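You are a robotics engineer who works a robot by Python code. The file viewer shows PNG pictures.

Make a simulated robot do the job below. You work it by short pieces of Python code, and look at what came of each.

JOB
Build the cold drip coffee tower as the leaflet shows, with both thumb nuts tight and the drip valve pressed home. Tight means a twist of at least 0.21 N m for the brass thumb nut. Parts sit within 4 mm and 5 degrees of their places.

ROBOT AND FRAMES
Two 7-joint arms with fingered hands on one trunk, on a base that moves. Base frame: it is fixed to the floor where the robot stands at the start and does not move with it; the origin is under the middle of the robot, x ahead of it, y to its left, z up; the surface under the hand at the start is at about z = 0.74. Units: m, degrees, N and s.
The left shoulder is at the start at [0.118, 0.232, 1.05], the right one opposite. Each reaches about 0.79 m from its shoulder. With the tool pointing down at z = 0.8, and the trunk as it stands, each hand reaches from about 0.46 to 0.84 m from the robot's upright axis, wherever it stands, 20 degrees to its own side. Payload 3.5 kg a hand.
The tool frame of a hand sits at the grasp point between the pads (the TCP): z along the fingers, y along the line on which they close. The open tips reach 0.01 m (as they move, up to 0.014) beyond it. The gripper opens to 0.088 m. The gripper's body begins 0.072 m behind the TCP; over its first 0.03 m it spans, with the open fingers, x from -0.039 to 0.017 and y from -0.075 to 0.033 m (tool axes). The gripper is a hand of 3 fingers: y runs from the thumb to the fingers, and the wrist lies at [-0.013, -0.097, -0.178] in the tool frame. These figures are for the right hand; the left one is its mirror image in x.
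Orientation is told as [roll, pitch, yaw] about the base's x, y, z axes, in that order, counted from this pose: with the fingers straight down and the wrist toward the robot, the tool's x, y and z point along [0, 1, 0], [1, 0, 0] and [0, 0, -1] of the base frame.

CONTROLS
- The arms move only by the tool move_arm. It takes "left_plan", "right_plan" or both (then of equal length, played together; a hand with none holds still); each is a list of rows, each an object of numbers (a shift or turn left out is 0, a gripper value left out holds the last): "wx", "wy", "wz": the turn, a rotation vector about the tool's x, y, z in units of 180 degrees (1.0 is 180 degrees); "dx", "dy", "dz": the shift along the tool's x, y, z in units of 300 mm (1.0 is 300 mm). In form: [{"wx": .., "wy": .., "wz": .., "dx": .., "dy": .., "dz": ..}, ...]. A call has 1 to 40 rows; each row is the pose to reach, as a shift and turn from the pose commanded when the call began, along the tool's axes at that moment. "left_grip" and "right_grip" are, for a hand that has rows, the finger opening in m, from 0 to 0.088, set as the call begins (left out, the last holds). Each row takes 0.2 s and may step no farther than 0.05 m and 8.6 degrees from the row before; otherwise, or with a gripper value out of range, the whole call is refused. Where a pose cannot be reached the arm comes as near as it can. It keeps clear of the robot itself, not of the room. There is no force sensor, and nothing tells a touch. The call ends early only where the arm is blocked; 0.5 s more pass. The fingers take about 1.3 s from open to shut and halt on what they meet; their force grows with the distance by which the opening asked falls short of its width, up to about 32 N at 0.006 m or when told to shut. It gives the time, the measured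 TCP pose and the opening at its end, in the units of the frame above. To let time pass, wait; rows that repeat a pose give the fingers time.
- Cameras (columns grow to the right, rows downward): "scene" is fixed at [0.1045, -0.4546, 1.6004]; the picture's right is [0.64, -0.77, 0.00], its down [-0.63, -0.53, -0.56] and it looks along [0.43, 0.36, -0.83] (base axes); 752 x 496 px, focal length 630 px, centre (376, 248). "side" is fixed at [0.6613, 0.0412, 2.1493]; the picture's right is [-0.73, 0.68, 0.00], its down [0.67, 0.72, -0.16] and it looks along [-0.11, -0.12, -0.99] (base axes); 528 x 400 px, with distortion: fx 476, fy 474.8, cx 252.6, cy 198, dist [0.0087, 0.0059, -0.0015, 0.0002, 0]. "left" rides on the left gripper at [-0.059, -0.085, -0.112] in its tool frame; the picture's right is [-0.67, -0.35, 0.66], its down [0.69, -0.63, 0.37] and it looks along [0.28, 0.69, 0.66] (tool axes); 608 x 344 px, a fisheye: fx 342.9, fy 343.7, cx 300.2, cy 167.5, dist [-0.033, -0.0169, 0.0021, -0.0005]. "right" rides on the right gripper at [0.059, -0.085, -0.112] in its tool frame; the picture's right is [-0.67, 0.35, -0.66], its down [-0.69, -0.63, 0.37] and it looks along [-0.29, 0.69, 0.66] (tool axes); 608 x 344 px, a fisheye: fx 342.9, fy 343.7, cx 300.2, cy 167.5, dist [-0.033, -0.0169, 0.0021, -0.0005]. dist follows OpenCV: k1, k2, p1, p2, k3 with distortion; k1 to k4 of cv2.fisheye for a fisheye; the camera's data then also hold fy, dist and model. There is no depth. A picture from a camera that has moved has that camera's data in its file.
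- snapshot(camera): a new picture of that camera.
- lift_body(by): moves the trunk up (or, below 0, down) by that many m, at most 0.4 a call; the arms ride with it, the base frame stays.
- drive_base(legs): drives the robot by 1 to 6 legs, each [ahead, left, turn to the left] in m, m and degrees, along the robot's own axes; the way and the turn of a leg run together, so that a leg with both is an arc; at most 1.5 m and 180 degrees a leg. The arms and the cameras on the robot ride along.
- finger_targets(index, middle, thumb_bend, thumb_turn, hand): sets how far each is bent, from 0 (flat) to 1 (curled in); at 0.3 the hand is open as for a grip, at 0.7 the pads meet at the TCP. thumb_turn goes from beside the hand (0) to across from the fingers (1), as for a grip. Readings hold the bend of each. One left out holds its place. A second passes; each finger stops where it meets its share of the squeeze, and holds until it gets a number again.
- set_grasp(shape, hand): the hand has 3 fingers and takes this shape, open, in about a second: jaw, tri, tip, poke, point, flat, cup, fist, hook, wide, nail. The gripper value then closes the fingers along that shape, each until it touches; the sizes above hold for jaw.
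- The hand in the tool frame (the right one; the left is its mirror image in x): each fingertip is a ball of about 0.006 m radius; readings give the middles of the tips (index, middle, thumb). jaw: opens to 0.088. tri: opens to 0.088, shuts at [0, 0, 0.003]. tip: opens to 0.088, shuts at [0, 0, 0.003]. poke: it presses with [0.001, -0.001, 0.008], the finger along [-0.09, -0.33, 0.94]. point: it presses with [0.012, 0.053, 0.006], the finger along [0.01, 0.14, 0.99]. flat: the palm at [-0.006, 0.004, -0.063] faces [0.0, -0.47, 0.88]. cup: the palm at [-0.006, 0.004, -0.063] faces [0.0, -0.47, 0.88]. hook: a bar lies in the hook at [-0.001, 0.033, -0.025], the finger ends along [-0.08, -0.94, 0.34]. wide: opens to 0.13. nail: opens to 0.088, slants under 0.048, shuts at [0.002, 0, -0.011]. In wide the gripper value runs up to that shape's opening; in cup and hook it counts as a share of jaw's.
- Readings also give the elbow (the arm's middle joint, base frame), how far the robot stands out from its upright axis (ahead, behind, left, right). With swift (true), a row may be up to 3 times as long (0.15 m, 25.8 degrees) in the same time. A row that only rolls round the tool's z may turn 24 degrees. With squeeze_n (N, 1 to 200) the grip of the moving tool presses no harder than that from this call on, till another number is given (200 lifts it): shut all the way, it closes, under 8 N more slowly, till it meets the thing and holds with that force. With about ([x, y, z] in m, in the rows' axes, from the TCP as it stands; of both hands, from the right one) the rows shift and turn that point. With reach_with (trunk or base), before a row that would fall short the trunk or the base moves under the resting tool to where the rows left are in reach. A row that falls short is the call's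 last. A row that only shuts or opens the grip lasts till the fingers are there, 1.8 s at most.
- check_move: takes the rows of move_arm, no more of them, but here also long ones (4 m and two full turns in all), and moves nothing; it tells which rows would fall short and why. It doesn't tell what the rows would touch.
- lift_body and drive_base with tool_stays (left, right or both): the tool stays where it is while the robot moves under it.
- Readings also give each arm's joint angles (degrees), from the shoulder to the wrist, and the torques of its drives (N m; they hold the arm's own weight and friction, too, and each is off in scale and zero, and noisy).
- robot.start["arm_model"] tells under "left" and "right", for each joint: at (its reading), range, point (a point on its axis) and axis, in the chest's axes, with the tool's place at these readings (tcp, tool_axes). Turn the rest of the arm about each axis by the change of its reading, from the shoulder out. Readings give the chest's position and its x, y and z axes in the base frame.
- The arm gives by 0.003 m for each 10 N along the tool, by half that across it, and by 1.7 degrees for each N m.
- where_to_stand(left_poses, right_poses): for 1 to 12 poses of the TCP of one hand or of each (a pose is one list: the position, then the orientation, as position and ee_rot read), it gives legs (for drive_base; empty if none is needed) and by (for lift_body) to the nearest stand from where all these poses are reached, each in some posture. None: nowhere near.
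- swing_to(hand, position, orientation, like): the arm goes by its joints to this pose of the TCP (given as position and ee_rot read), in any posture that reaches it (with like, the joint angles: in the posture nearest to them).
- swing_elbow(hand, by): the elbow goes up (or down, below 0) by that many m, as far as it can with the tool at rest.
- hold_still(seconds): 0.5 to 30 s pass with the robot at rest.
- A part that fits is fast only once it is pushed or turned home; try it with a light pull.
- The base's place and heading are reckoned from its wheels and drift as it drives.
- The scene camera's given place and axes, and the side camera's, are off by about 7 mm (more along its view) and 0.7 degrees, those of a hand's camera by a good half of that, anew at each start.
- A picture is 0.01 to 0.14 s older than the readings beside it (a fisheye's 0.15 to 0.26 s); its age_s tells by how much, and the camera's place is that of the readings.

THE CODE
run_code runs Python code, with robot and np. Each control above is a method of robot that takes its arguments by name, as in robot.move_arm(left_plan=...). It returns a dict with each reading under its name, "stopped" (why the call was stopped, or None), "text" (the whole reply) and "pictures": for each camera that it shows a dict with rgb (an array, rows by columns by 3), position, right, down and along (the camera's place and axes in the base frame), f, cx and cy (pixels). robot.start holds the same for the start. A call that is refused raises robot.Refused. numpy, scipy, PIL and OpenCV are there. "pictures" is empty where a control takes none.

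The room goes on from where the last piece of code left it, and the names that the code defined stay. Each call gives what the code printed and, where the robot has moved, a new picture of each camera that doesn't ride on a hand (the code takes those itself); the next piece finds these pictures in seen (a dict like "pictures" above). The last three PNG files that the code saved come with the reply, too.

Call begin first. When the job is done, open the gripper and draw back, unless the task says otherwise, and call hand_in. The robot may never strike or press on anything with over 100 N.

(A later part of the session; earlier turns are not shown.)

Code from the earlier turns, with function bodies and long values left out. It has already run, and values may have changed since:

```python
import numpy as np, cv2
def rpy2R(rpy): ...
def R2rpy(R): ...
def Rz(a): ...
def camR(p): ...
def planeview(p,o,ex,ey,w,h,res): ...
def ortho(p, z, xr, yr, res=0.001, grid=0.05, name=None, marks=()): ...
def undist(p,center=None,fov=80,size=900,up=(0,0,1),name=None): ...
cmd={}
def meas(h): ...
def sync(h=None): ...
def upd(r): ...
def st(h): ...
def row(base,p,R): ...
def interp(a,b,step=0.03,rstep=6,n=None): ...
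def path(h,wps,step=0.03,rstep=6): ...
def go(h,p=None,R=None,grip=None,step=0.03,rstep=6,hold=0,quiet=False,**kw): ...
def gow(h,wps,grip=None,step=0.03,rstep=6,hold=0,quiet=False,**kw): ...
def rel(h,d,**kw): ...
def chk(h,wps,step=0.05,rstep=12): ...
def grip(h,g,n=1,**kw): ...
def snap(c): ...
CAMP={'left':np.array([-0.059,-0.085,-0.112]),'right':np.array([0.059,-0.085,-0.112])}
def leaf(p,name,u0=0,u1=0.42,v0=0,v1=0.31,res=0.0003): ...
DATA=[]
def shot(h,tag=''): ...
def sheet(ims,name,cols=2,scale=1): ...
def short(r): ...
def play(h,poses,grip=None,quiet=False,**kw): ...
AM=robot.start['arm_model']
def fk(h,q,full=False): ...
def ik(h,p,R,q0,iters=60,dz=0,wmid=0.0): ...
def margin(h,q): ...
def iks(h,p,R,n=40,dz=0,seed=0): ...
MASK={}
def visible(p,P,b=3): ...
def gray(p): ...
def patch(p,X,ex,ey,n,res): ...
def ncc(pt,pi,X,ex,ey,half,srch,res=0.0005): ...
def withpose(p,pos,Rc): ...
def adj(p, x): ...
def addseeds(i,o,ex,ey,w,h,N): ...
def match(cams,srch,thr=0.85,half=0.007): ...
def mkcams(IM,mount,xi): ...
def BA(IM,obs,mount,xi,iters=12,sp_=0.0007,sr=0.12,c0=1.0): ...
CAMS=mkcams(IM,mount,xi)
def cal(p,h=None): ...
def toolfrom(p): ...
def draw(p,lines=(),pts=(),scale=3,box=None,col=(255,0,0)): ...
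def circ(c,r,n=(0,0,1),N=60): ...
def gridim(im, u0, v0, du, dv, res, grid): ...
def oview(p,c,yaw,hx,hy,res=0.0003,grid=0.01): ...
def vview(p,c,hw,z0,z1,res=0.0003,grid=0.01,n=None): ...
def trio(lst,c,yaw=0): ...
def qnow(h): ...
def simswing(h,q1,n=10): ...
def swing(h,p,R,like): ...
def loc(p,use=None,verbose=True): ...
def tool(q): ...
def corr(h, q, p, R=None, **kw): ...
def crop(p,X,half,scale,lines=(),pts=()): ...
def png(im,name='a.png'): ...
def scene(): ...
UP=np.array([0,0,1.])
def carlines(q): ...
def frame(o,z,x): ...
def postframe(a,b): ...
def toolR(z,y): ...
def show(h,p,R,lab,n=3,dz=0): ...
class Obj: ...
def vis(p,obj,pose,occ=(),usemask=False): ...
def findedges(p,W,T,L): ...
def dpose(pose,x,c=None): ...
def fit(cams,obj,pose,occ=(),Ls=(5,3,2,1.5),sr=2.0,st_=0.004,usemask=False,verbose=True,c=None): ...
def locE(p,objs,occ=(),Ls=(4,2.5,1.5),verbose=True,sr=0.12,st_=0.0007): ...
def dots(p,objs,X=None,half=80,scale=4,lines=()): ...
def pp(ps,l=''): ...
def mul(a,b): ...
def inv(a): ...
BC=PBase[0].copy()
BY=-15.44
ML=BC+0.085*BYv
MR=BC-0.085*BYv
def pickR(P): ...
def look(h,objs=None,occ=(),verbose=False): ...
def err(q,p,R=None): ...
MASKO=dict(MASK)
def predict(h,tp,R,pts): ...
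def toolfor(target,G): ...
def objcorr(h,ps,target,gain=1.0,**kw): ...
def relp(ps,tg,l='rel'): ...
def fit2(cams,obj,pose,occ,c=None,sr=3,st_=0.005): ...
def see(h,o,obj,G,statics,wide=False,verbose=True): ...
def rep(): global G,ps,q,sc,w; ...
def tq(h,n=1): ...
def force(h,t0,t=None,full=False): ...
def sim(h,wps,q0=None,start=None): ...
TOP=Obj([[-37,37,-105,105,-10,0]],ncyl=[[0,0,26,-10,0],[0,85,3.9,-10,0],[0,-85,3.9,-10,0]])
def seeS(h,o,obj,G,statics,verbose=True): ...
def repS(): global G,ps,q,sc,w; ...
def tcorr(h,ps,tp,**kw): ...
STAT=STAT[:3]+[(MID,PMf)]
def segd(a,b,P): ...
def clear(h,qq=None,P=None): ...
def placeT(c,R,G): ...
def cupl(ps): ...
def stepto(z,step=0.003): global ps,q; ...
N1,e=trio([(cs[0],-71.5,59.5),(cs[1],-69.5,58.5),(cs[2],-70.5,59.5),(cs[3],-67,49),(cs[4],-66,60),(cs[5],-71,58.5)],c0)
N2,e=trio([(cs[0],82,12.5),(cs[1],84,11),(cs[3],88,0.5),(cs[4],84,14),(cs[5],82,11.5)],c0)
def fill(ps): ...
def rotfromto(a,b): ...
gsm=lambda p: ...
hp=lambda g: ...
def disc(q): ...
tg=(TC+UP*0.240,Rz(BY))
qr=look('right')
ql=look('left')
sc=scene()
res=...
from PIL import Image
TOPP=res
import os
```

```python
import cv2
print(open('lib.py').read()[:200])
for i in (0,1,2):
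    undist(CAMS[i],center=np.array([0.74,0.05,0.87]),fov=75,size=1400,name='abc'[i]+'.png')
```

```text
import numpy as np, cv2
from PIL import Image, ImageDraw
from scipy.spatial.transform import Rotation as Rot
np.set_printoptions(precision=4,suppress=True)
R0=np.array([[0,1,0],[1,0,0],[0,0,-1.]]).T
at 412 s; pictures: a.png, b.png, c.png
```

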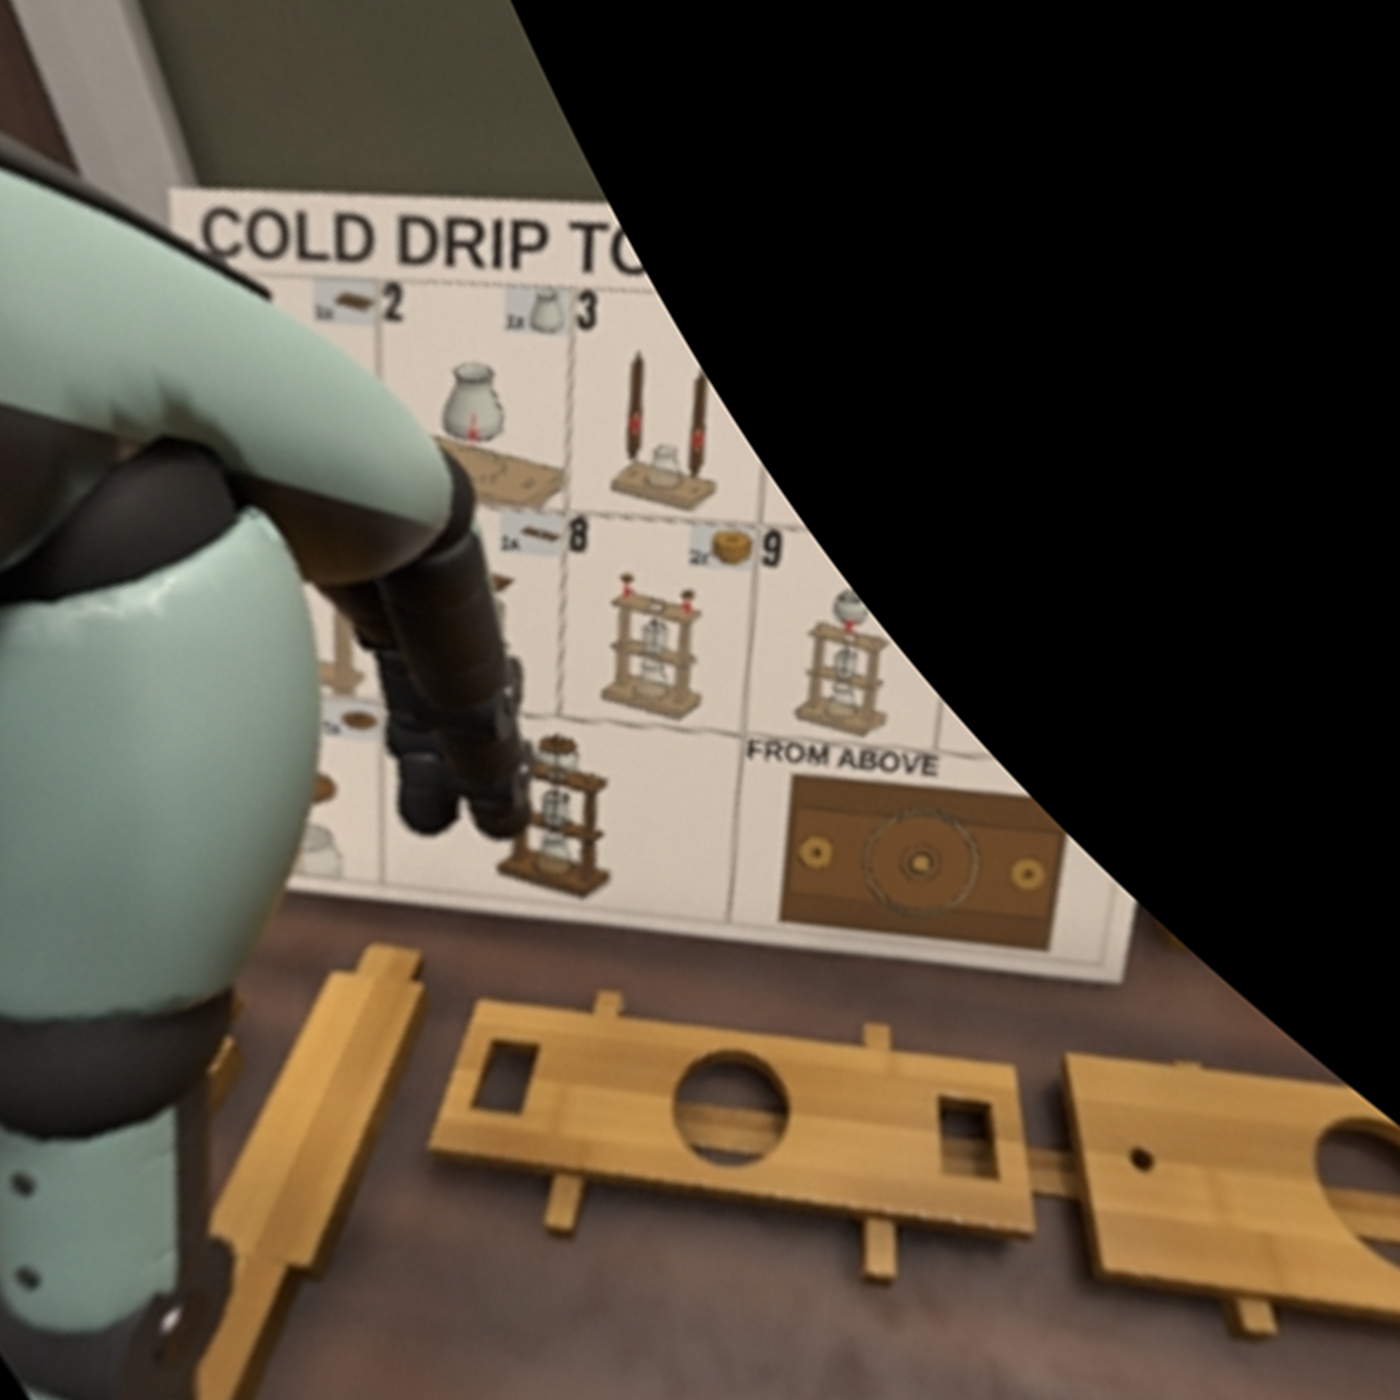

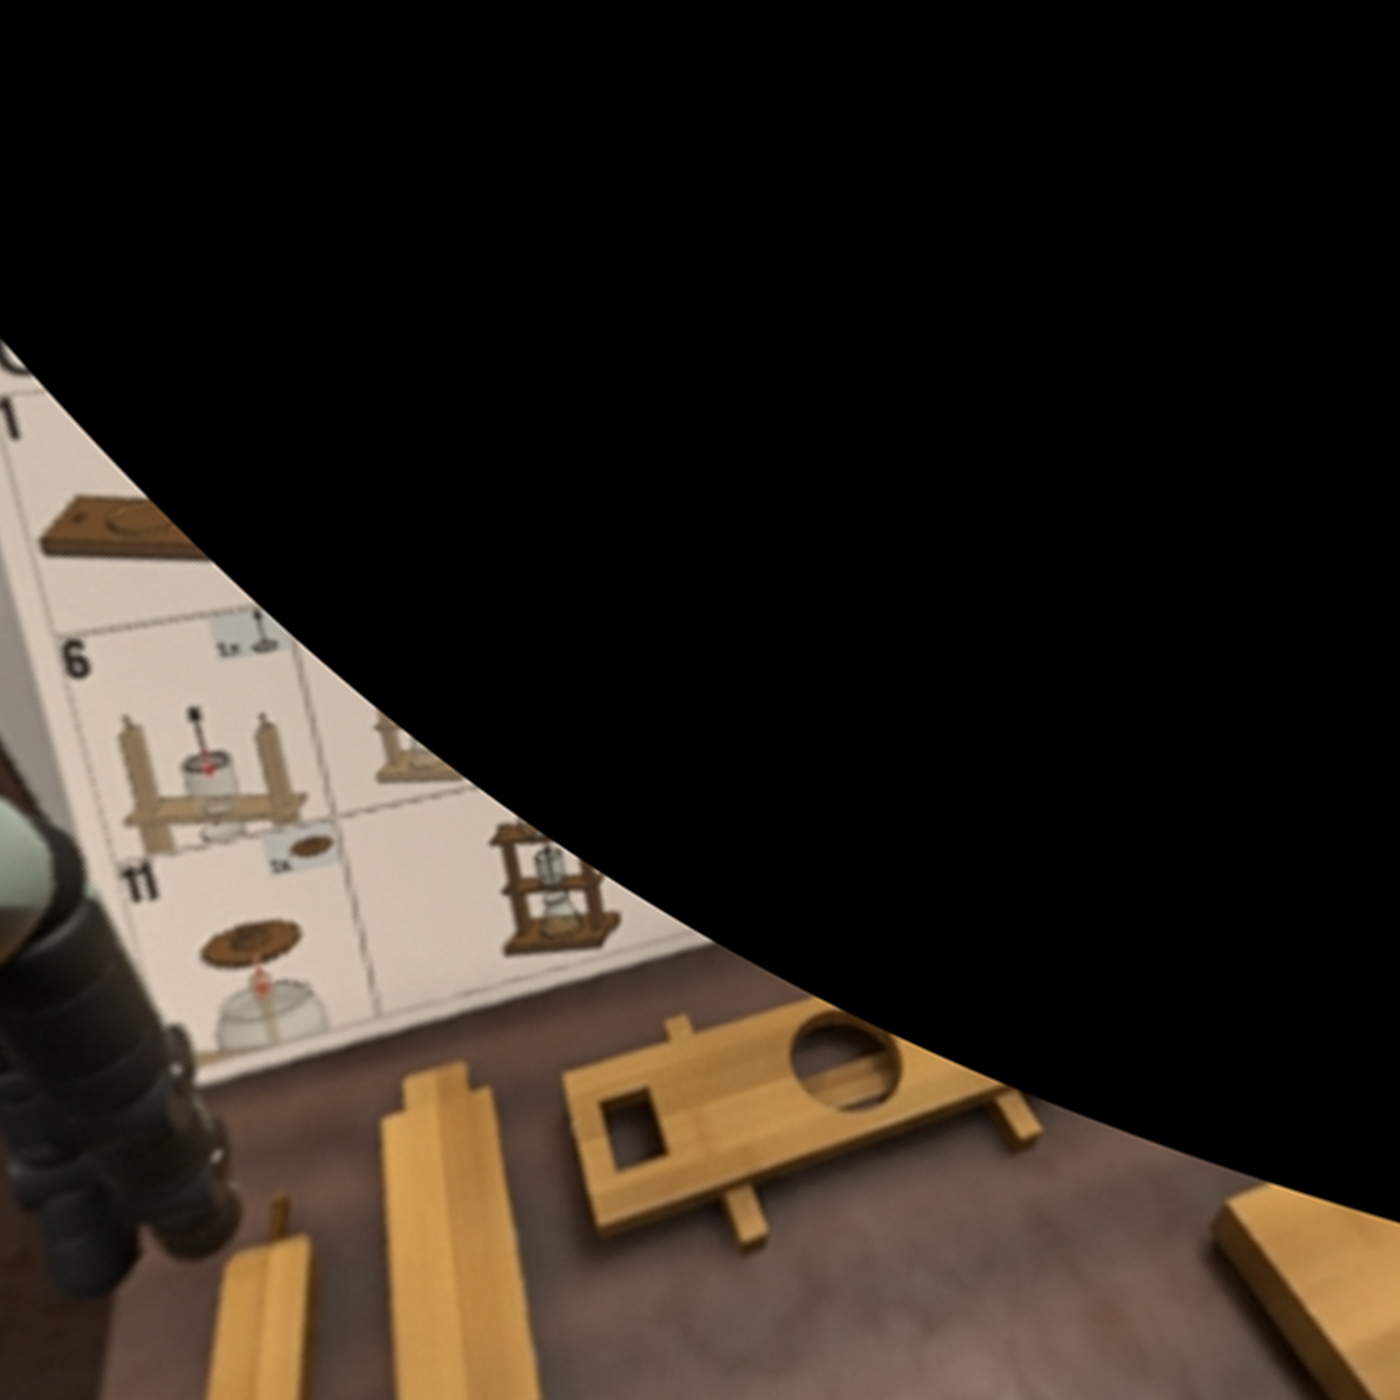

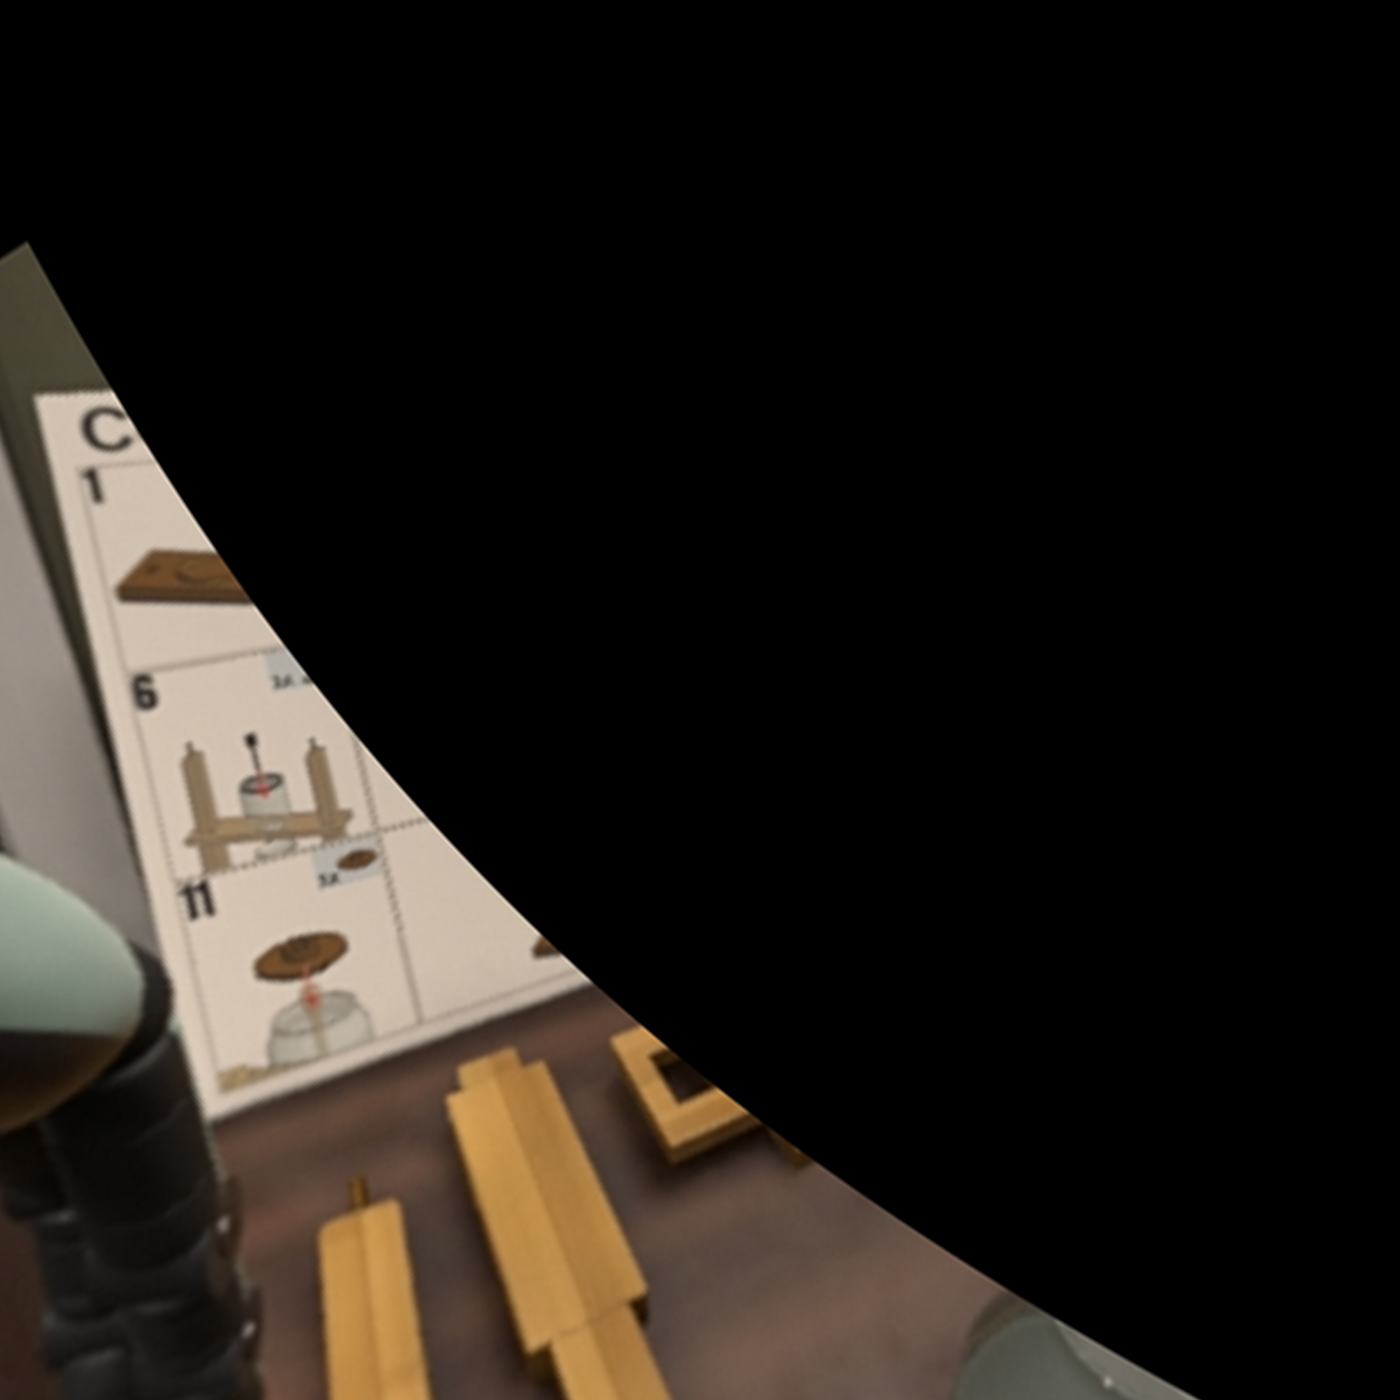

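```python
def boxd(P,c,R,hs):
    d=np.abs((np.atleast_2d(P)-c)@R)-hs
    return np.linalg.norm(np.maximum(d,0),axis=1)+np.minimum(d.max(1),0)
TOWER=[(np.r_[BC[:2],0.878],Rz(BY),np.array([0.040,0.105,0.138]))]
def armpts(h,q):
    p,R,pts,axs=fk(h,q,True); s=1 if h=='right' else -1
    el=pts[3]; wr=p+R@np.array([-0.013*s,-0.097,-0.178]); hb=p+R@np.array([-0.011*s,-0.025,-0.09])
    out=[('fore',np.linspace(el,wr,10),0.058),('hand',np.linspace(wr,hb,5),0.045),('cam',(p+R@CAMP[h])[None],0.03),('up',np.linspace(pts[1],el,6),0.065)]
    return out
def clr(h,q):
    return {n:round(float(min(boxd(P,*b).min() for b in TOWER)-r),3) for n,P,r in armpts(h,q)}
def sim2(h,wps,q0=None,start=None,every=False):
    q=np.array(qnow(h) if q0 is None else q0,float); cur=cmd[h] if start is None else start
    for p,R in wps:
        R=cur[1] if R is None else R; p=cur[0] if p is None else np.array(p,float)
        m={}; em=0
        for pp_,RR in interp(cur,(p,R),0.02,5):
            q,e=ik(h,pp_,RR,q); em=max(em,e)
            for k,v in clr(h,q).items(): m[k]=min(m.get(k,9),v)
        cur=(p,R); print(np.round(p,3),np.round(R2rpy(R)),'q',np.round(q),'marg %.0f'%margin(h,q).min(),'e %.4f'%em,m)
    return q
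print(AM['right']['range'],AM['left']['range'])
D=lambda y:rpy2R([0,0,y])
print(N1,N2,ML,MR)
sim2('right',[([0.44,-0.25,1.07],D(60)),([0.49,-0.30,1.0],D(45)),([0.49,-0.298,0.85],D(45)),([0.49,-0.298,0.75],D(45))])
print()
sim2('right',[([0.40,-0.27,1.07],D(60)),([0.34,-0.28,1.0],D(60)),([0.3414,-0.252,0.85],D(60)),([0.3414,-0.252,0.75],D(60))])
for M in (MR,ML):
    print()
    q=sim2('right',[(np.r_[M[:2],1.06],D(y)) for y in (75,100,130,160,130,100,75,45,15,-15,-45,-75)])
```

```text
[[-66.0, 170.0], [-23.0, 147.0], [-147.0, 147.0], [2.0, 144.0], [-164.0, 164.0], [-164.0, 164.0], [-172.0, 172.0]] [[-66.0, 170.0], [-23.0, 147.0], [-147.0, 147.0], [2.0, 144.0], [-164.0, 164.0], [-164.0, 164.0], [-172.0, 172.0]]
[ 0.3414 -0.252   0.7546] [ 0.49   -0.2978  0.7546] [ 0.4549 -0.0262  0.7675] [ 0.4097 -0.1901  0.7675]
[ 0.44 -0.25  1.07] [ 0.  0. 60.] q [  44.   55.    2.  114.  131. -124.   31.] marg 30 e 0.0000 {'fore': 0.147, 'hand': 0.093, 'cam': 0.14, 'up': 0.183}
[ 0.49 -0.3   1.  ] [ 0.  0. 45.] q [  36.   45.    8.  107.  111. -123.   25.] marg 37 e 0.0000 {'fore': 0.158, 'hand': 0.088, 'cam': 0.116, 'up': 0.2}
[ 0.49  -0.298  0.85 ] [ 0.  0. 45.] q [  24.   26.   12.  100.   87. -112.   -1.] marg 44 e 0.0000 {'fore': 0.099, 'hand': 0.065, 'cam': 0.077, 'up': 0.191}
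[ 0.49  -0.298  0.75 ] [ 0.  0. 45.] q [ 20.  18.  13.  88.  74. -97. -22.] marg 41 e 0.0000 {'fore': 0.098, 'hand': 0.065, 'cam': 0.077, 'up': 0.188}

[ 0.4  -0.27  1.07] [ 0.  0. 60.] q [  36.   59.   10.  121.  136. -123.   32.] marg 23 e 0.0000 {'fore': 0.152, 'hand': 0.093, 'cam': 0.143, 'up': 0.19}
[ 0.34 -0.28  1.  ] [ 0.  0. 60.] q [  15.   51.   20.  134.  132. -124.   27.] marg 10 e 0.0000 {'fore': 0.186, 'hand': 0.089, 'cam': 0.167, 'up': 0.24}
[ 0.341 -0.252  0.85 ] [ 0.  0. 60.] q [   4.   20.   14.  129.  103. -129.    4.] marg 15 e 0.0000 {'fore': 0.099, 'hand': 0.04, 'cam': 0.123, 'up': 0.257}
[ 0.341 -0.252  0.75 ] [ 0.  0. 60.] q [  -0.    4.   18.  116.   83. -121.  -25.] marg 27 e 0.0000 {'fore': 0.098, 'hand': 0.04, 'cam': 0.123, 'up': 0.26}

[ 0.41 -0.19  1.06] [ 0.  0. 75.] q [  47.   50.   -4.  119.  135. -125.   29.] marg 25 e 0.0000 {'fore': 0.148, 'hand': 0.089, 'cam': 0.14, 'up': 0.187}
[ 0.41 -0.19  1.06] [  0.   0. 100.] q [  52.   49.   -9.  110.  153. -133.   12.] marg 11 e 0.0000 {'fore': 0.141, 'hand': 0.089, 'cam': 0.141, 'up': 0.174}
[ 0.41 -0.19  1.06] [  0.   0. 130.] q [  71.   64.  -41.  100.  164. -122.  -29.] marg 0 e 0.0185 {'fore': 0.137, 'hand': 0.085, 'cam': 0.143, 'up': 0.168}
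[ 0.41 -0.19  1.06] [  0.   0. 160.] q [ 107.   65.  -90.   94.  164. -121.  -70.] marg 0 e 0.1119 {'fore': 0.163, 'hand': 0.08, 'cam': 0.143, 'up': 0.216}
[ 0.41 -0.19  1.06] [  0.   0. 130.] q [  76.   68.  -51.  101.  164. -115.  -37.] marg 0 e 0.0982 {'fore': 0.165, 'hand': 0.08, 'cam': 0.143, 'up': 0.221}
[ 0.41 -0.19  1.06] [  0.   0. 100.] q [ 70.  76. -45. 111. 151. -92. -22.] marg 13 e 0.0030 {'fore': 0.166, 'hand': 0.088, 'cam': 0.145, 'up': 0.223}
[ 0.41 -0.19  1.06] [ 0.  0. 75.] q [ 68.  84. -45. 121. 134. -74.  -2.] marg 23 e 0.0000 {'fore': 0.174, 'hand': 0.089, 'cam': 0.14, 'up': 0.246}
[ 0.41 -0.19  1.06] [ 0.  0. 45.] q [ 72.  89. -50. 132. 110. -67.  38.] marg 12 e 0.0000 {'fore': 0.175, 'hand': 0.089, 'cam': 0.137, 'up': 0.261}
[ 0.41 -0.19  1.06] [ 0.  0. 15.] q [ 81.  86. -57. 139.  98. -85.  88.] marg 5 e 0.0000 {'fore': 0.171, 'hand': 0.089, 'cam': 0.137, 'up': 0.262}
[ 0.41 -0.19  1.06] [  0.   0. -15.] q [  95.   77.  -69.  140.  106. -113.  136.] marg 4 e 0.0000 {'fore': 0.17, 'hand': 0.089, 'cam': 0.132, 'up': 0.252}
[ 0.41 -0.19  1.06] [  0.   0. -45.] q [ 120.   67.  -96.  133.  122. -118.  172.] marg 0 e 0.0003 {'fore': 0.17, 'hand': 0.089, 'cam': 0.126, 'up': 0.249}
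[ 0.41 -0.19  1.06] [  0.   0. -75.] q [ 153.   43. -138.  121.  138.  -85.  172.] marg 0 e 0.0003 {'fore': 0.165, 'hand': 0.089, 'cam': 0.126, 'up': 0.27}

[ 0.455 -0.026  1.06 ] [ 0.  0. 75.] q [  64.   27.  -22.  106.  114. -122.   36.] marg 38 e 0.0000 {'fore': 0.038, 'hand': 0.089, 'cam': 0.127, 'up': 0.049}
[ 0.455 -0.026  1.06 ] [  0.   0. 100.] q [  68.   25.  -21.   95.  131. -129.   15.] marg 33 e 0.0000 {'fore': 0.035, 'hand': 0.089, 'cam': 0.126, 'up': 0.037}
[ 0.455 -0.026  1.06 ] [  0.   0. 130.] q [  75.   24.  -28.   81.  154. -142.   -3.] marg 10 e 0.0000 {'fore': 0.035, 'hand': 0.089, 'cam': 0.126, 'up': 0.034}
[ 0.455 -0.026  1.06 ] [  0.   0. 160.] q [  94.   31.  -60.   68.  164. -138.  -42.] marg 0 e 0.0673 {'fore': 0.047, 'hand': 0.08, 'cam': 0.126, 'up': 0.04}
[ 0.455 -0.026  1.06 ] [  0.   0. 130.] q [  83.   35.  -46.   81.  153. -119.  -22.] marg 11 e 0.0436 {'fore': 0.095, 'hand': 0.082, 'cam': 0.126, 'up': 0.093}
[ 0.455 -0.026  1.06 ] [  0.   0. 100.] q [ 78.  41. -43.  96. 132. -99.  -2.] marg 32 e 0.0000 {'fore': 0.095, 'hand': 0.089, 'cam': 0.126, 'up': 0.099}
[ 0.455 -0.026  1.06 ] [ 0.  0. 75.] q [ 77.  47. -46. 107. 115. -88.  24.] marg 37 e 0.0000 {'fore': 0.106, 'hand': 0.089, 'cam': 0.126, 'up': 0.125}
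[ 0.455 -0.026  1.06 ] [ 0.  0. 45.] q [ 83.  50. -53. 117.  98. -89.  65.] marg 27 e 0.0000 {'fore': 0.119, 'hand': 0.089, 'cam': 0.128, 'up': 0.148}
[ 0.455 -0.026  1.06 ] [ 0.  0. 15.] q [  94.   48.  -65.  120.   96. -104.  109.] marg 24 e 0.0000 {'fore': 0.135, 'hand': 0.089, 'cam': 0.136, 'up': 0.165}
[ 0.455 -0.026  1.06 ] [  0.   0. -15.] q [ 109.   42.  -79.  115.  110. -117.  149.] marg 23 e 0.0000 {'fore': 0.155, 'hand': 0.089, 'cam': 0.137, 'up': 0.176}
[ 0.455 -0.026  1.06 ] [  0.   0. -45.] q [ 127.   34.  -99.  103.  129. -113.  172.] marg 0 e 0.0002 {'fore': 0.17, 'hand': 0.089, 'cam': 0.137, 'up': 0.2}
[ 0.455 -0.026  1.06 ] [  0.   0. -75.] q [ 146.   17. -127.   88.  158.  -97.  172.] marg 0 e 0.0002 {'fore': 0.17, 'hand': 0.089, 'cam': 0.144, 'up': 0.246}
at 412 s; pictures: none, as the robot has not moved
```

```python
gow('right',[([0.44,-0.25,1.07],D(60)),([0.49,-0.31,1.0],D(45)),([0.49,-0.298,0.85],D(45))],grip=0.06)
q1=look('right')
go('right',[0.49,-0.298,0.79],D(30))
q2=look('right')
sheet([q1['rgb'],q2['rgb']],'a.png',cols=1,scale=2)
sheet([crop(q1,N2,30,12),crop(q2,N2,30,12)],'b.png',cols=2)
```

```text
right t 414.9 pos [ 0.4914 -0.2956  0.8496] rpy [0.1, -0.1, 45.3] gap 0.0587 err mm [ 1.4  2.4 -0.4] deg [0.1 0.  0.3]
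   q [23.4, 25.8, 11.6, 101.3, 86.6, -111.9, -0.5] tq [9.49, 5.25, 2.36, 3.91, 0.19, 0.21, 0.02] bend [0.43, 0.43, 0.44, 0.99] elbow [0.1681, -0.3667, 0.9066]
right t 416.4 pos [ 0.4897 -0.2946  0.7909] rpy [0.2, -0.1, 30.0] gap 0.0587 err mm [-0.3  3.4  0.9] deg [0.2 0.  0. ]
   q [17.6, 17.4, 12.2, 101.0, 66.0, -98.4, -0.7] tq [8.66, 3.53, 1.93, 4.72, 0.22, 0.27, 0.02] bend [0.43, 0.43, 0.44, 0.99] elbow [0.1388, -0.329, 0.8833]
at 417 s; pictures: scene, side, a.png, b.png
```

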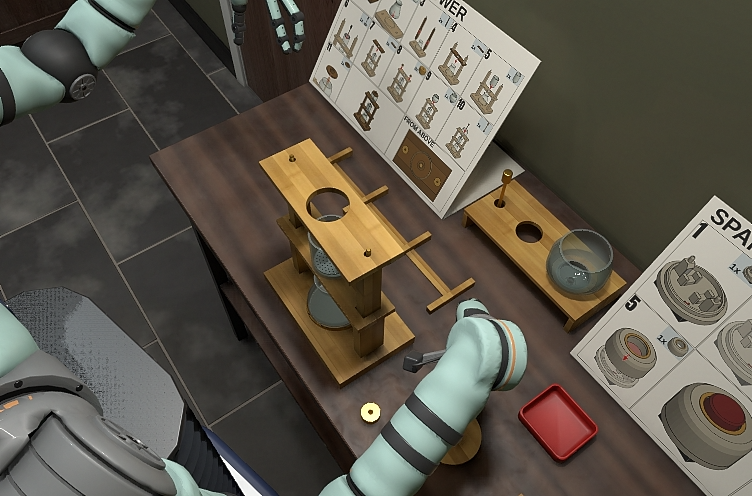

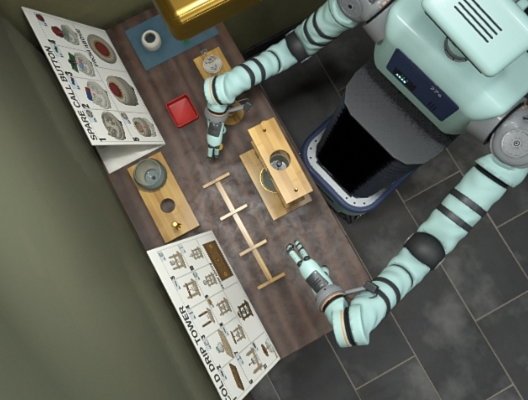

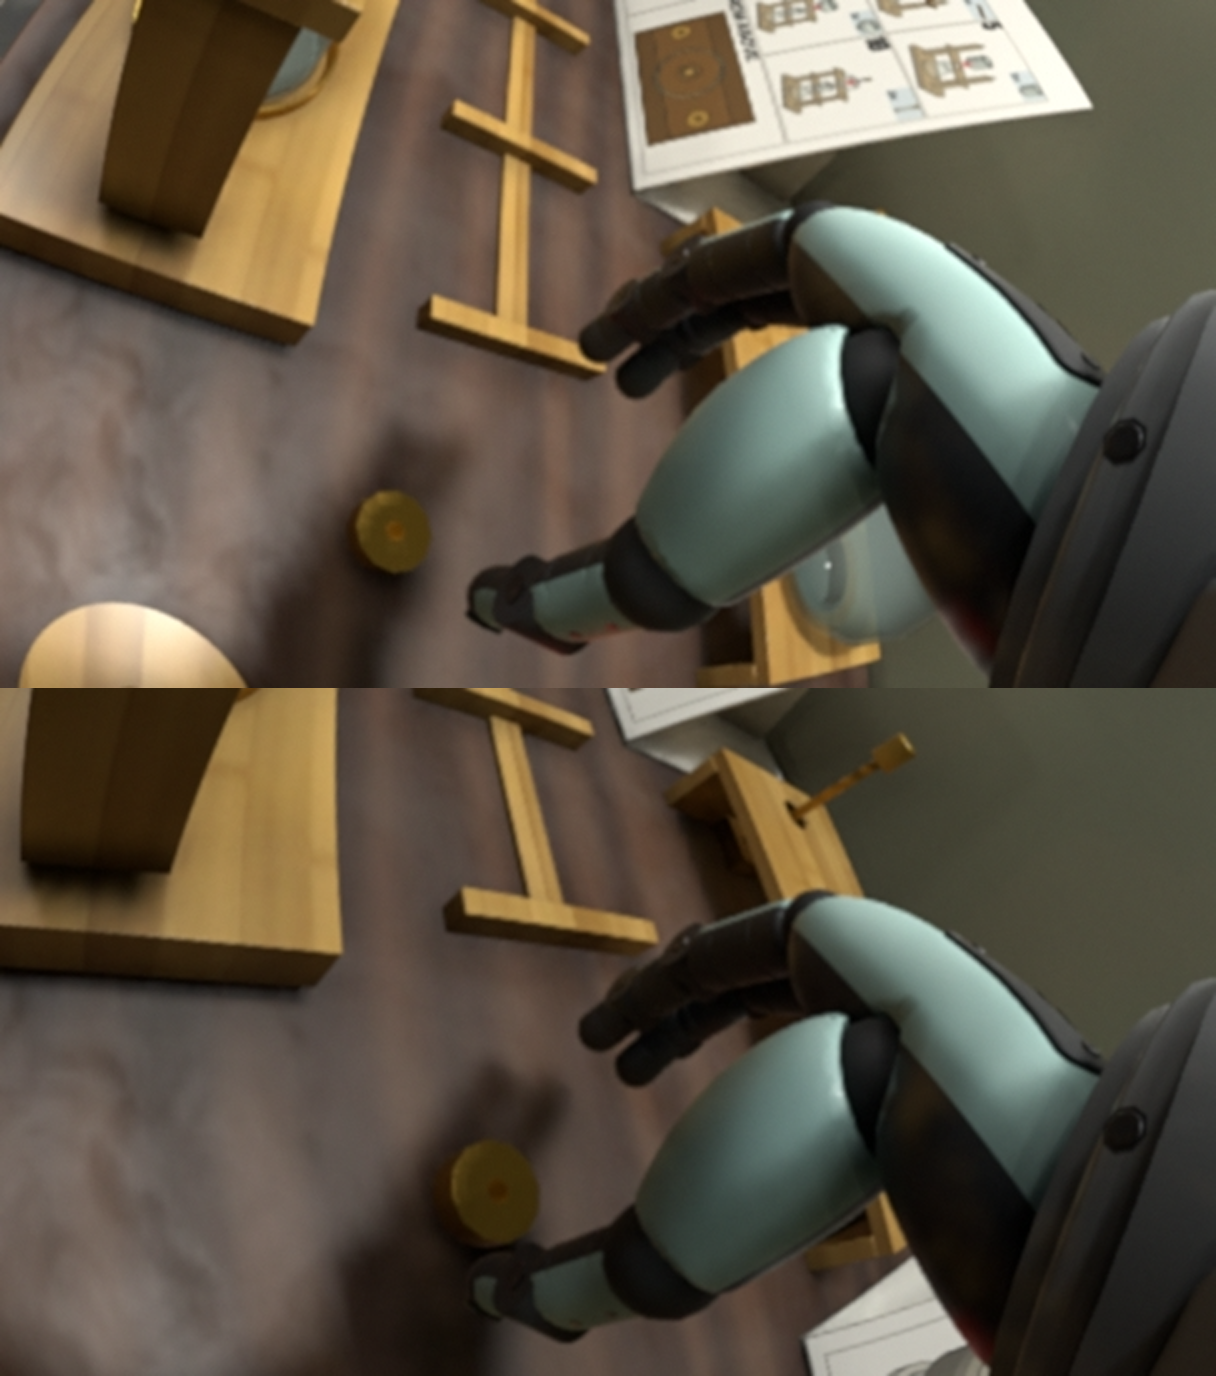

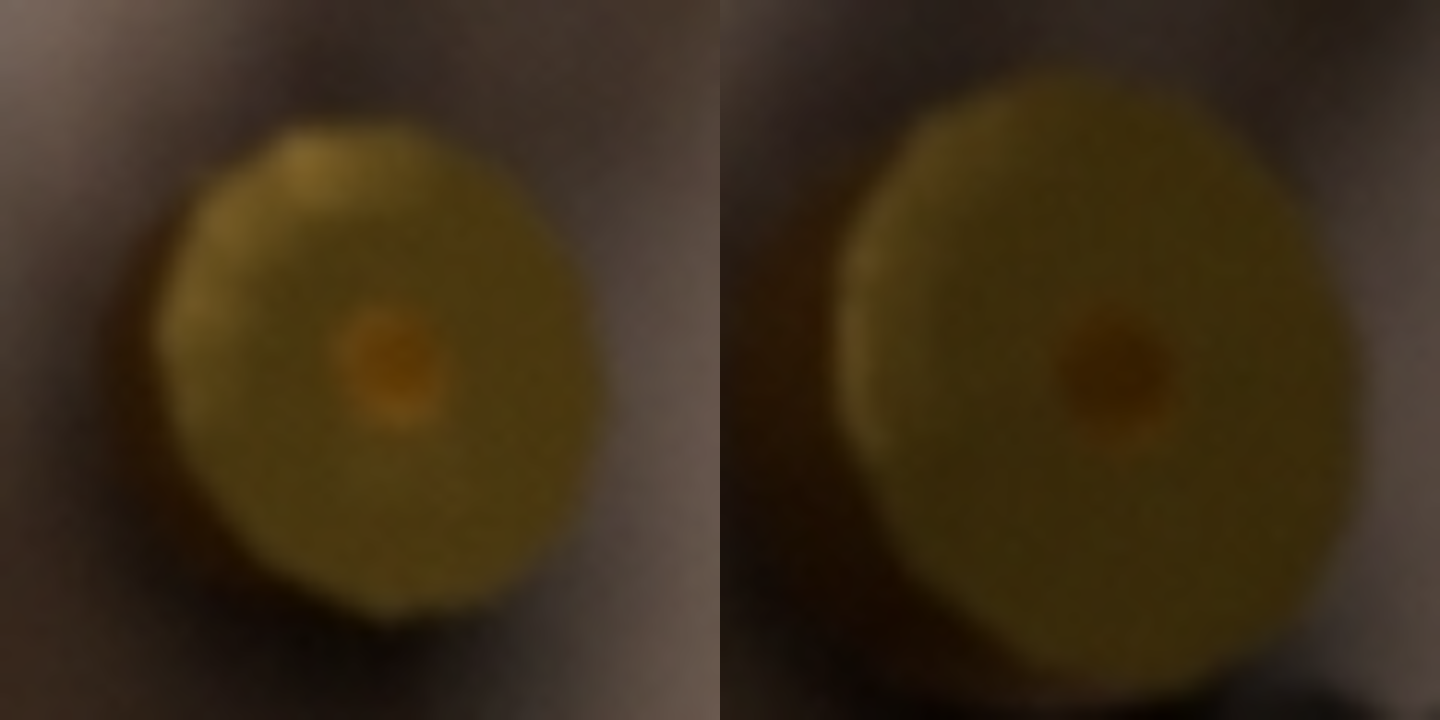

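```python
def bright(q,g=0.55):
    d=dict(q); d['rgb']=(255*(q['rgb']/255.)**g).astype(np.uint8); return d
def nutlines(c,R=np.eye(3),h=0.015):
    n=R[:,2]; return [circ(c,0.014,n),circ(c,0.0033,n),circ(c-n*h,0.014,n)]
sheet([crop(bright(q),N2,40,9,lines=l) for l in ((),nutlines(N2)) for q in (q1,q2)],'b.png',cols=2)
print(q1['P'],q2['P'],q2['tips'])
```

```text
[ 0.4917 -0.2949  0.8506] [ 0.4902 -0.2944  0.7909] [[ 0.0076  0.0355  0.0039]
 [-0.007   0.0359  0.0029]
 [ 0.0005 -0.0368  0.0018]]
at 417 s; pictures: b.png
```

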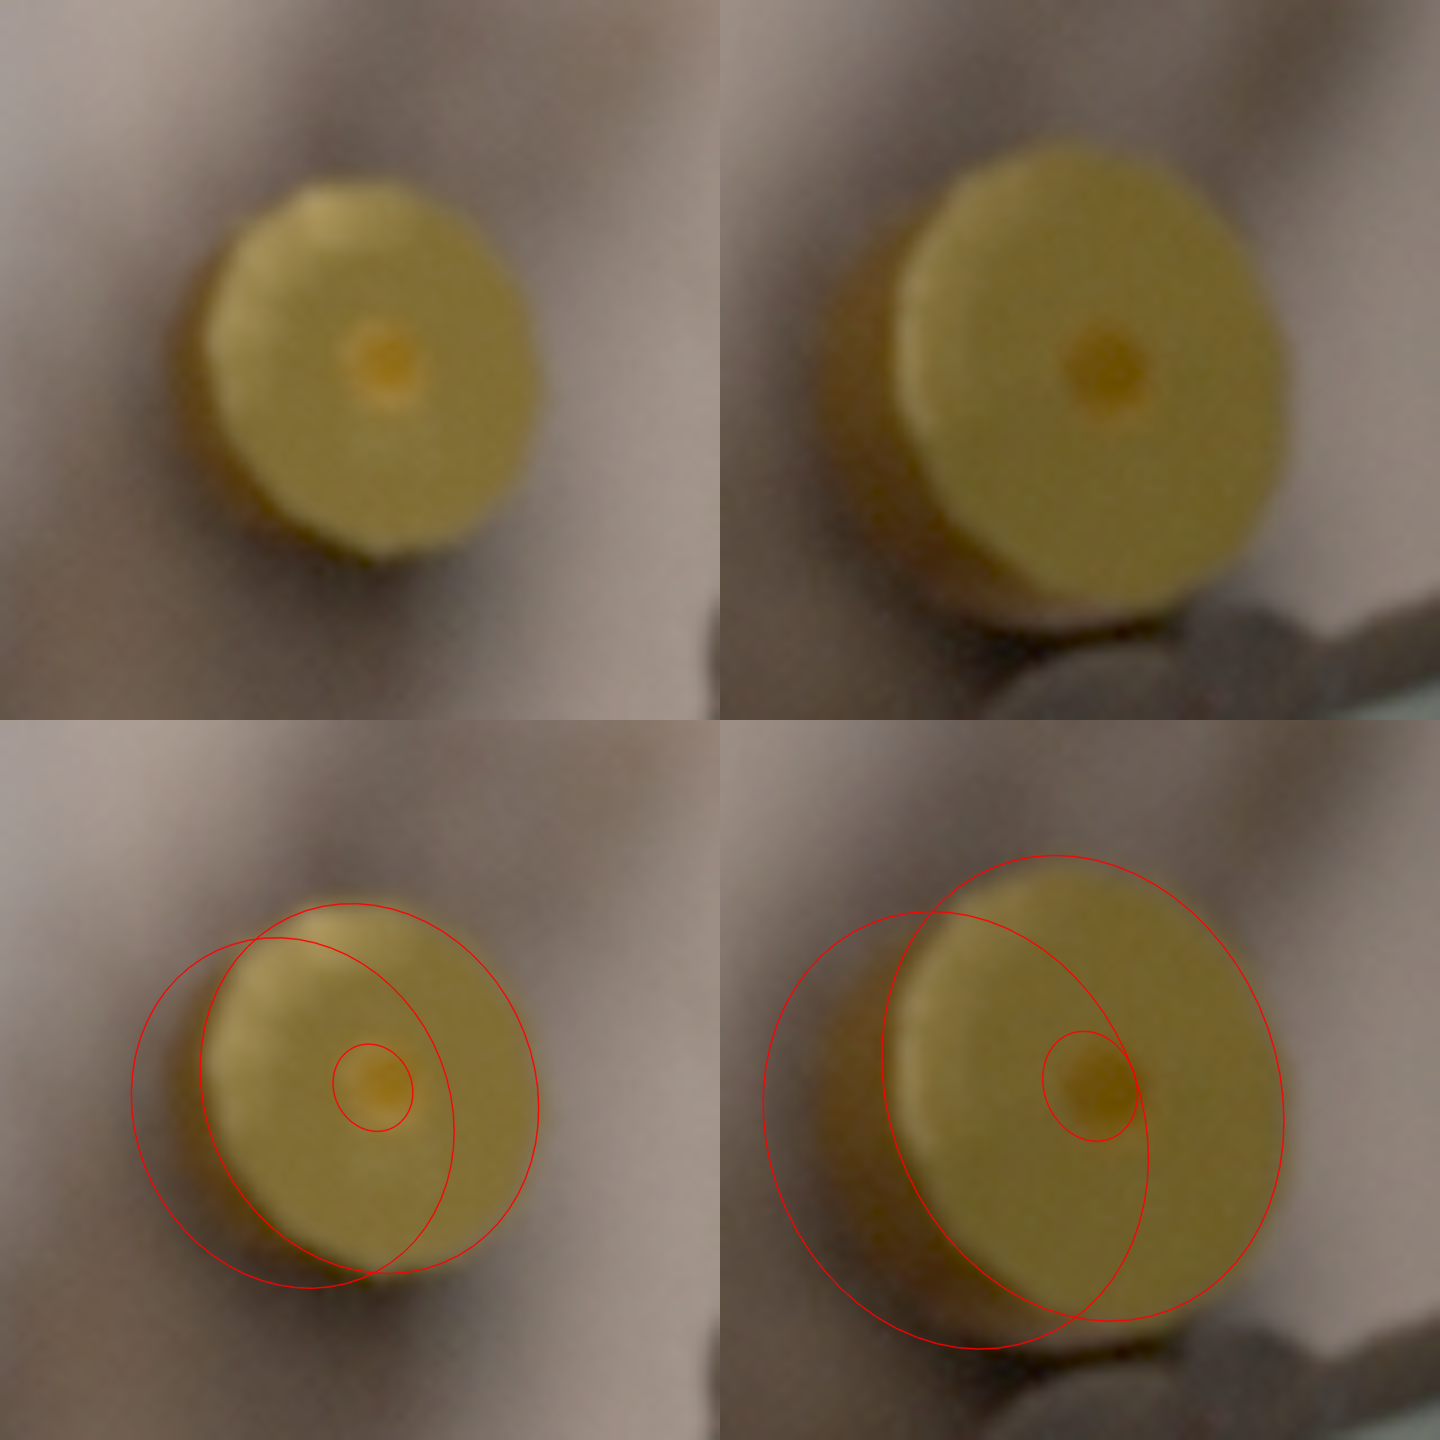

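```python
RN=D(45)
NP=np.r_[N2[:2]+[0.0003,-0.0003],0.752]
go('right',cmd['right'][0]+np.r_[NP[:2],0.775]-q2['P'],RN,grip=0.046)
q=look('right'); corr('right',q,NP+UP*0.008,RN,step=0.01)
q=look('right'); print(q['P']-NP); corr('right',q,NP,RN,step=0.005)
q=look('right'); print(q['P']-NP,q['tips'])
ql=look('left')
sheet([crop(bright(q),N2,80,4,lines=nutlines(N2,h=0.011)),crop(bright(ql),N2,20,16),crop(bright(ql),N1,20,16)],'b.png',cols=2)
```

```text
right t 417.9 pos [ 0.4899 -0.2992  0.7753] rpy [0.2, 0.1, 45.3] gap 0.046 err mm [-0.1  2.5  1.2] deg [0.1 0.2 0.3]
   q [19.7, 21.5, 11.1, 92.8, 77.4, -99.6, -15.7] tq [8.38, 4.81, 2.37, 4.76, 0.35, 0.1, 0.02] bend [0.48, 0.49, 0.5, 1.0] elbow [0.1518, -0.347, 0.8902]
right t 419.0 pos [ 0.4921 -0.2976  0.7593] rpy [-0.2, 0.1, 45.1] gap 0.0456 err mm [1.5 3.1 0.1] deg [-0.   0.2  0.2]
   q [19.5, 19.5, 11.9, 90.9, 74.9, -97.8, -19.1] tq [9.41, 4.14, 2.32, 4.82, 0.25, 0.15, -0.03] bend [0.49, 0.49, 0.5, 1.0] elbow [0.1483, -0.3377, 0.8856]
[0.0009 0.0003 0.0065]
right t 420.3 pos [ 0.4903 -0.2988  0.7547] rpy [-0.1, 0.0, 44.6] gap 0.0456 err mm [0.7 2.2 2. ] deg [-0.   0.1 -0.2]
   q [19.1, 19.3, 11.9, 90.4, 74.2, -96.8, -19.7] tq [8.83, 3.99, 1.92, 4.61, 0.28, 0.21, 0.03] bend [0.49, 0.49, 0.5, 1.0] elbow [0.1461, -0.3364, 0.8851]
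[-0.0002 -0.0008  0.0026] [[ 0.0068  0.0294  0.0049]
 [-0.0065  0.0285  0.0027]
 [-0.0003 -0.0288  0.0023]]
at 421 s; pictures: scene, side, b.png
```

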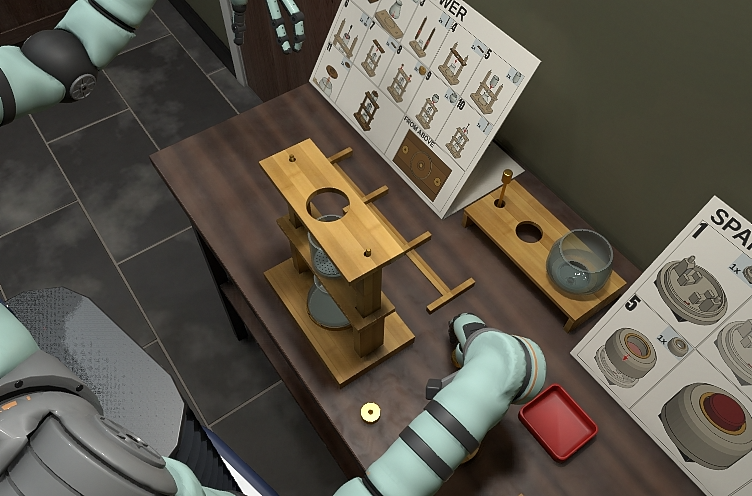

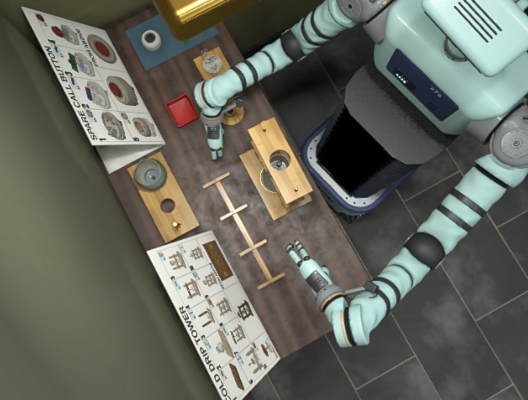

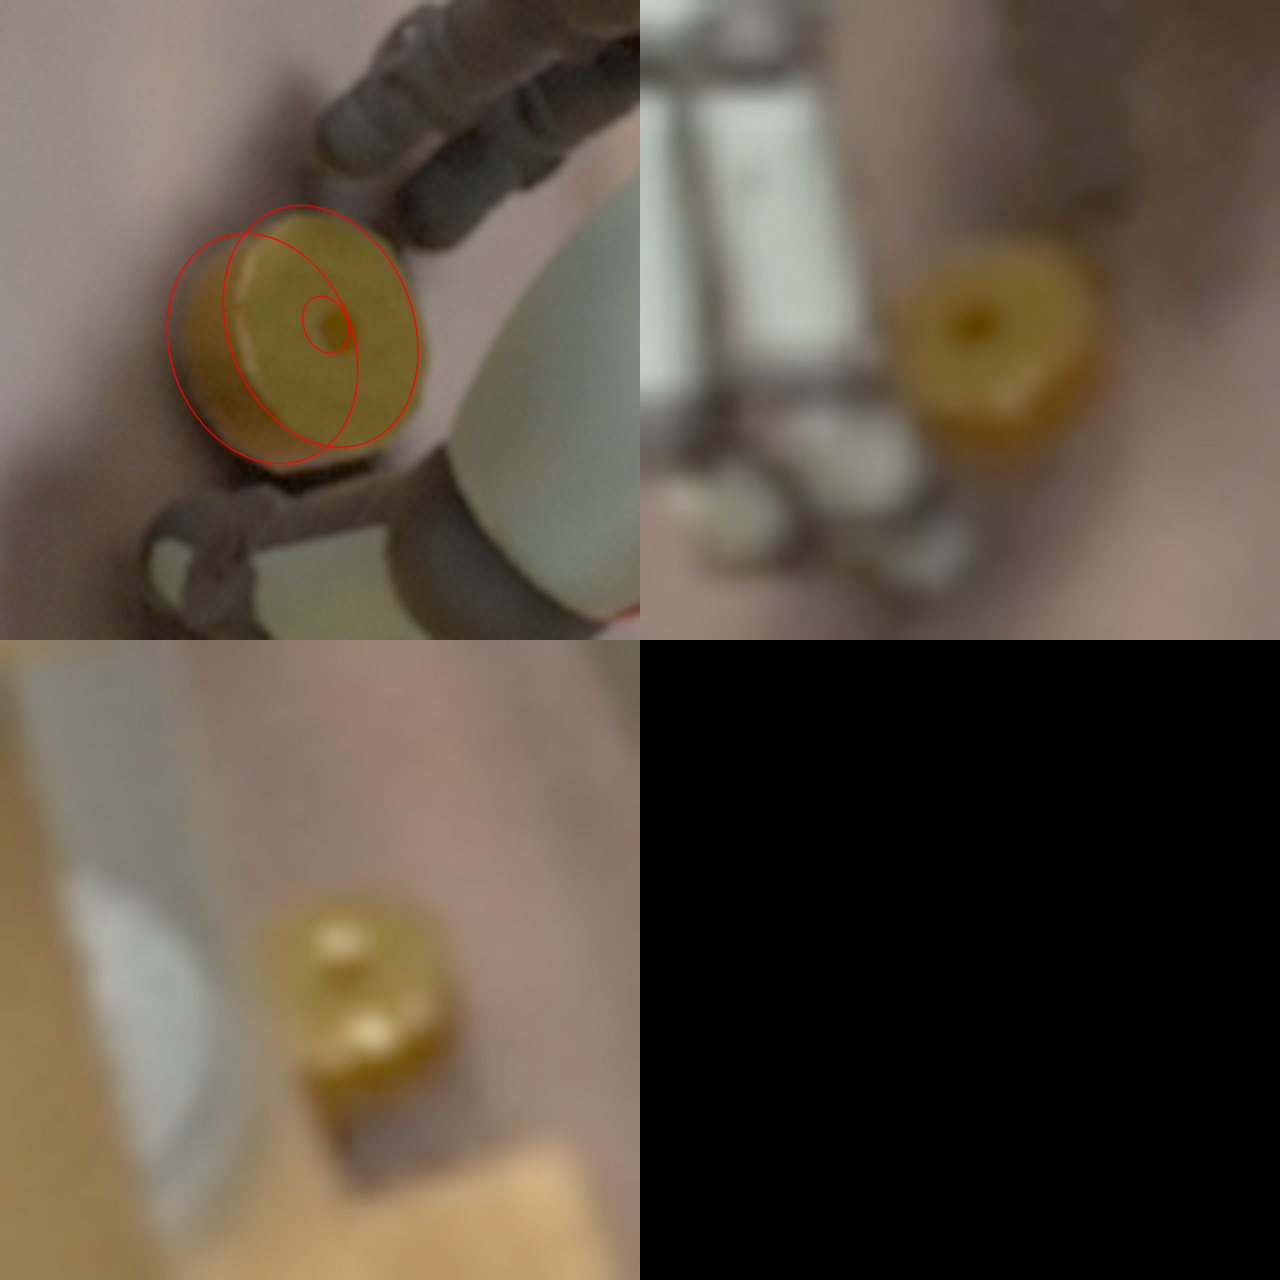

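```python
rel('right',[0,0.0003,-0.0013],quiet=True)
grip('right',0.0,squeeze_n=10)
qg=look('right'); print(qg['P'],qg['tips'])
rel('right',[0,0,0.03],step=0.008)
qh=look('right'); print(qh['P'],qh['tips'])
sheet([crop(bright(qg),qg['P'],80,4,lines=nutlines(np.r_[qg['P'][:2],0.7555],h=0.010)),crop(bright(qh),qh['P'],80,4,lines=nutlines(qh['P']+UP*(0.7555-qg['P'][2]),h=0.010))],'b.png',cols=2)
```

```text
right t 423.2 pos [ 0.4902 -0.2985  0.7531] rpy [-0.1, 0.2, 44.6] gap 0.0217 err mm [0.6 2.2 1.7] deg [-0.2  0.2 -0.2]
   q [19.1, 19.2, 11.9, 90.1, 73.9, -96.4, -20.0] tq [8.7, 4.34, 1.74, 4.68, 0.37, 0.22, -0.07] bend [0.63, 0.62, 0.58, 1.0] elbow [0.1448, -0.3372, 0.8875]
[ 0.4903 -0.2981  0.7526] [[ 0.0081  0.0136  0.0041]
 [-0.0082  0.0147  0.0027]
 [ 0.0002 -0.0199  0.0017]]
right t 424.9 pos [ 0.4908 -0.2976  0.7814] rpy [-0.1, 0.2, 44.6] gap 0.019 err mm [1.2 3.1 0. ] deg [-0.2  0.2 -0.2]
   q [19.9, 21.2, 11.4, 94.1, 77.1, -100.8, -14.1] tq [9.21, 4.79, 2.39, 4.59, 0.42, 0.24, 0.0] bend [0.63, 0.62, 0.58, 1.0] elbow [0.1513, -0.346, 0.8912]
[ 0.4906 -0.2978  0.7804] [[ 0.0081  0.0136  0.0041]
 [-0.0082  0.0147  0.0027]
 [ 0.0002 -0.0199  0.0017]]
at 425 s; pictures: scene, side, b.png
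```

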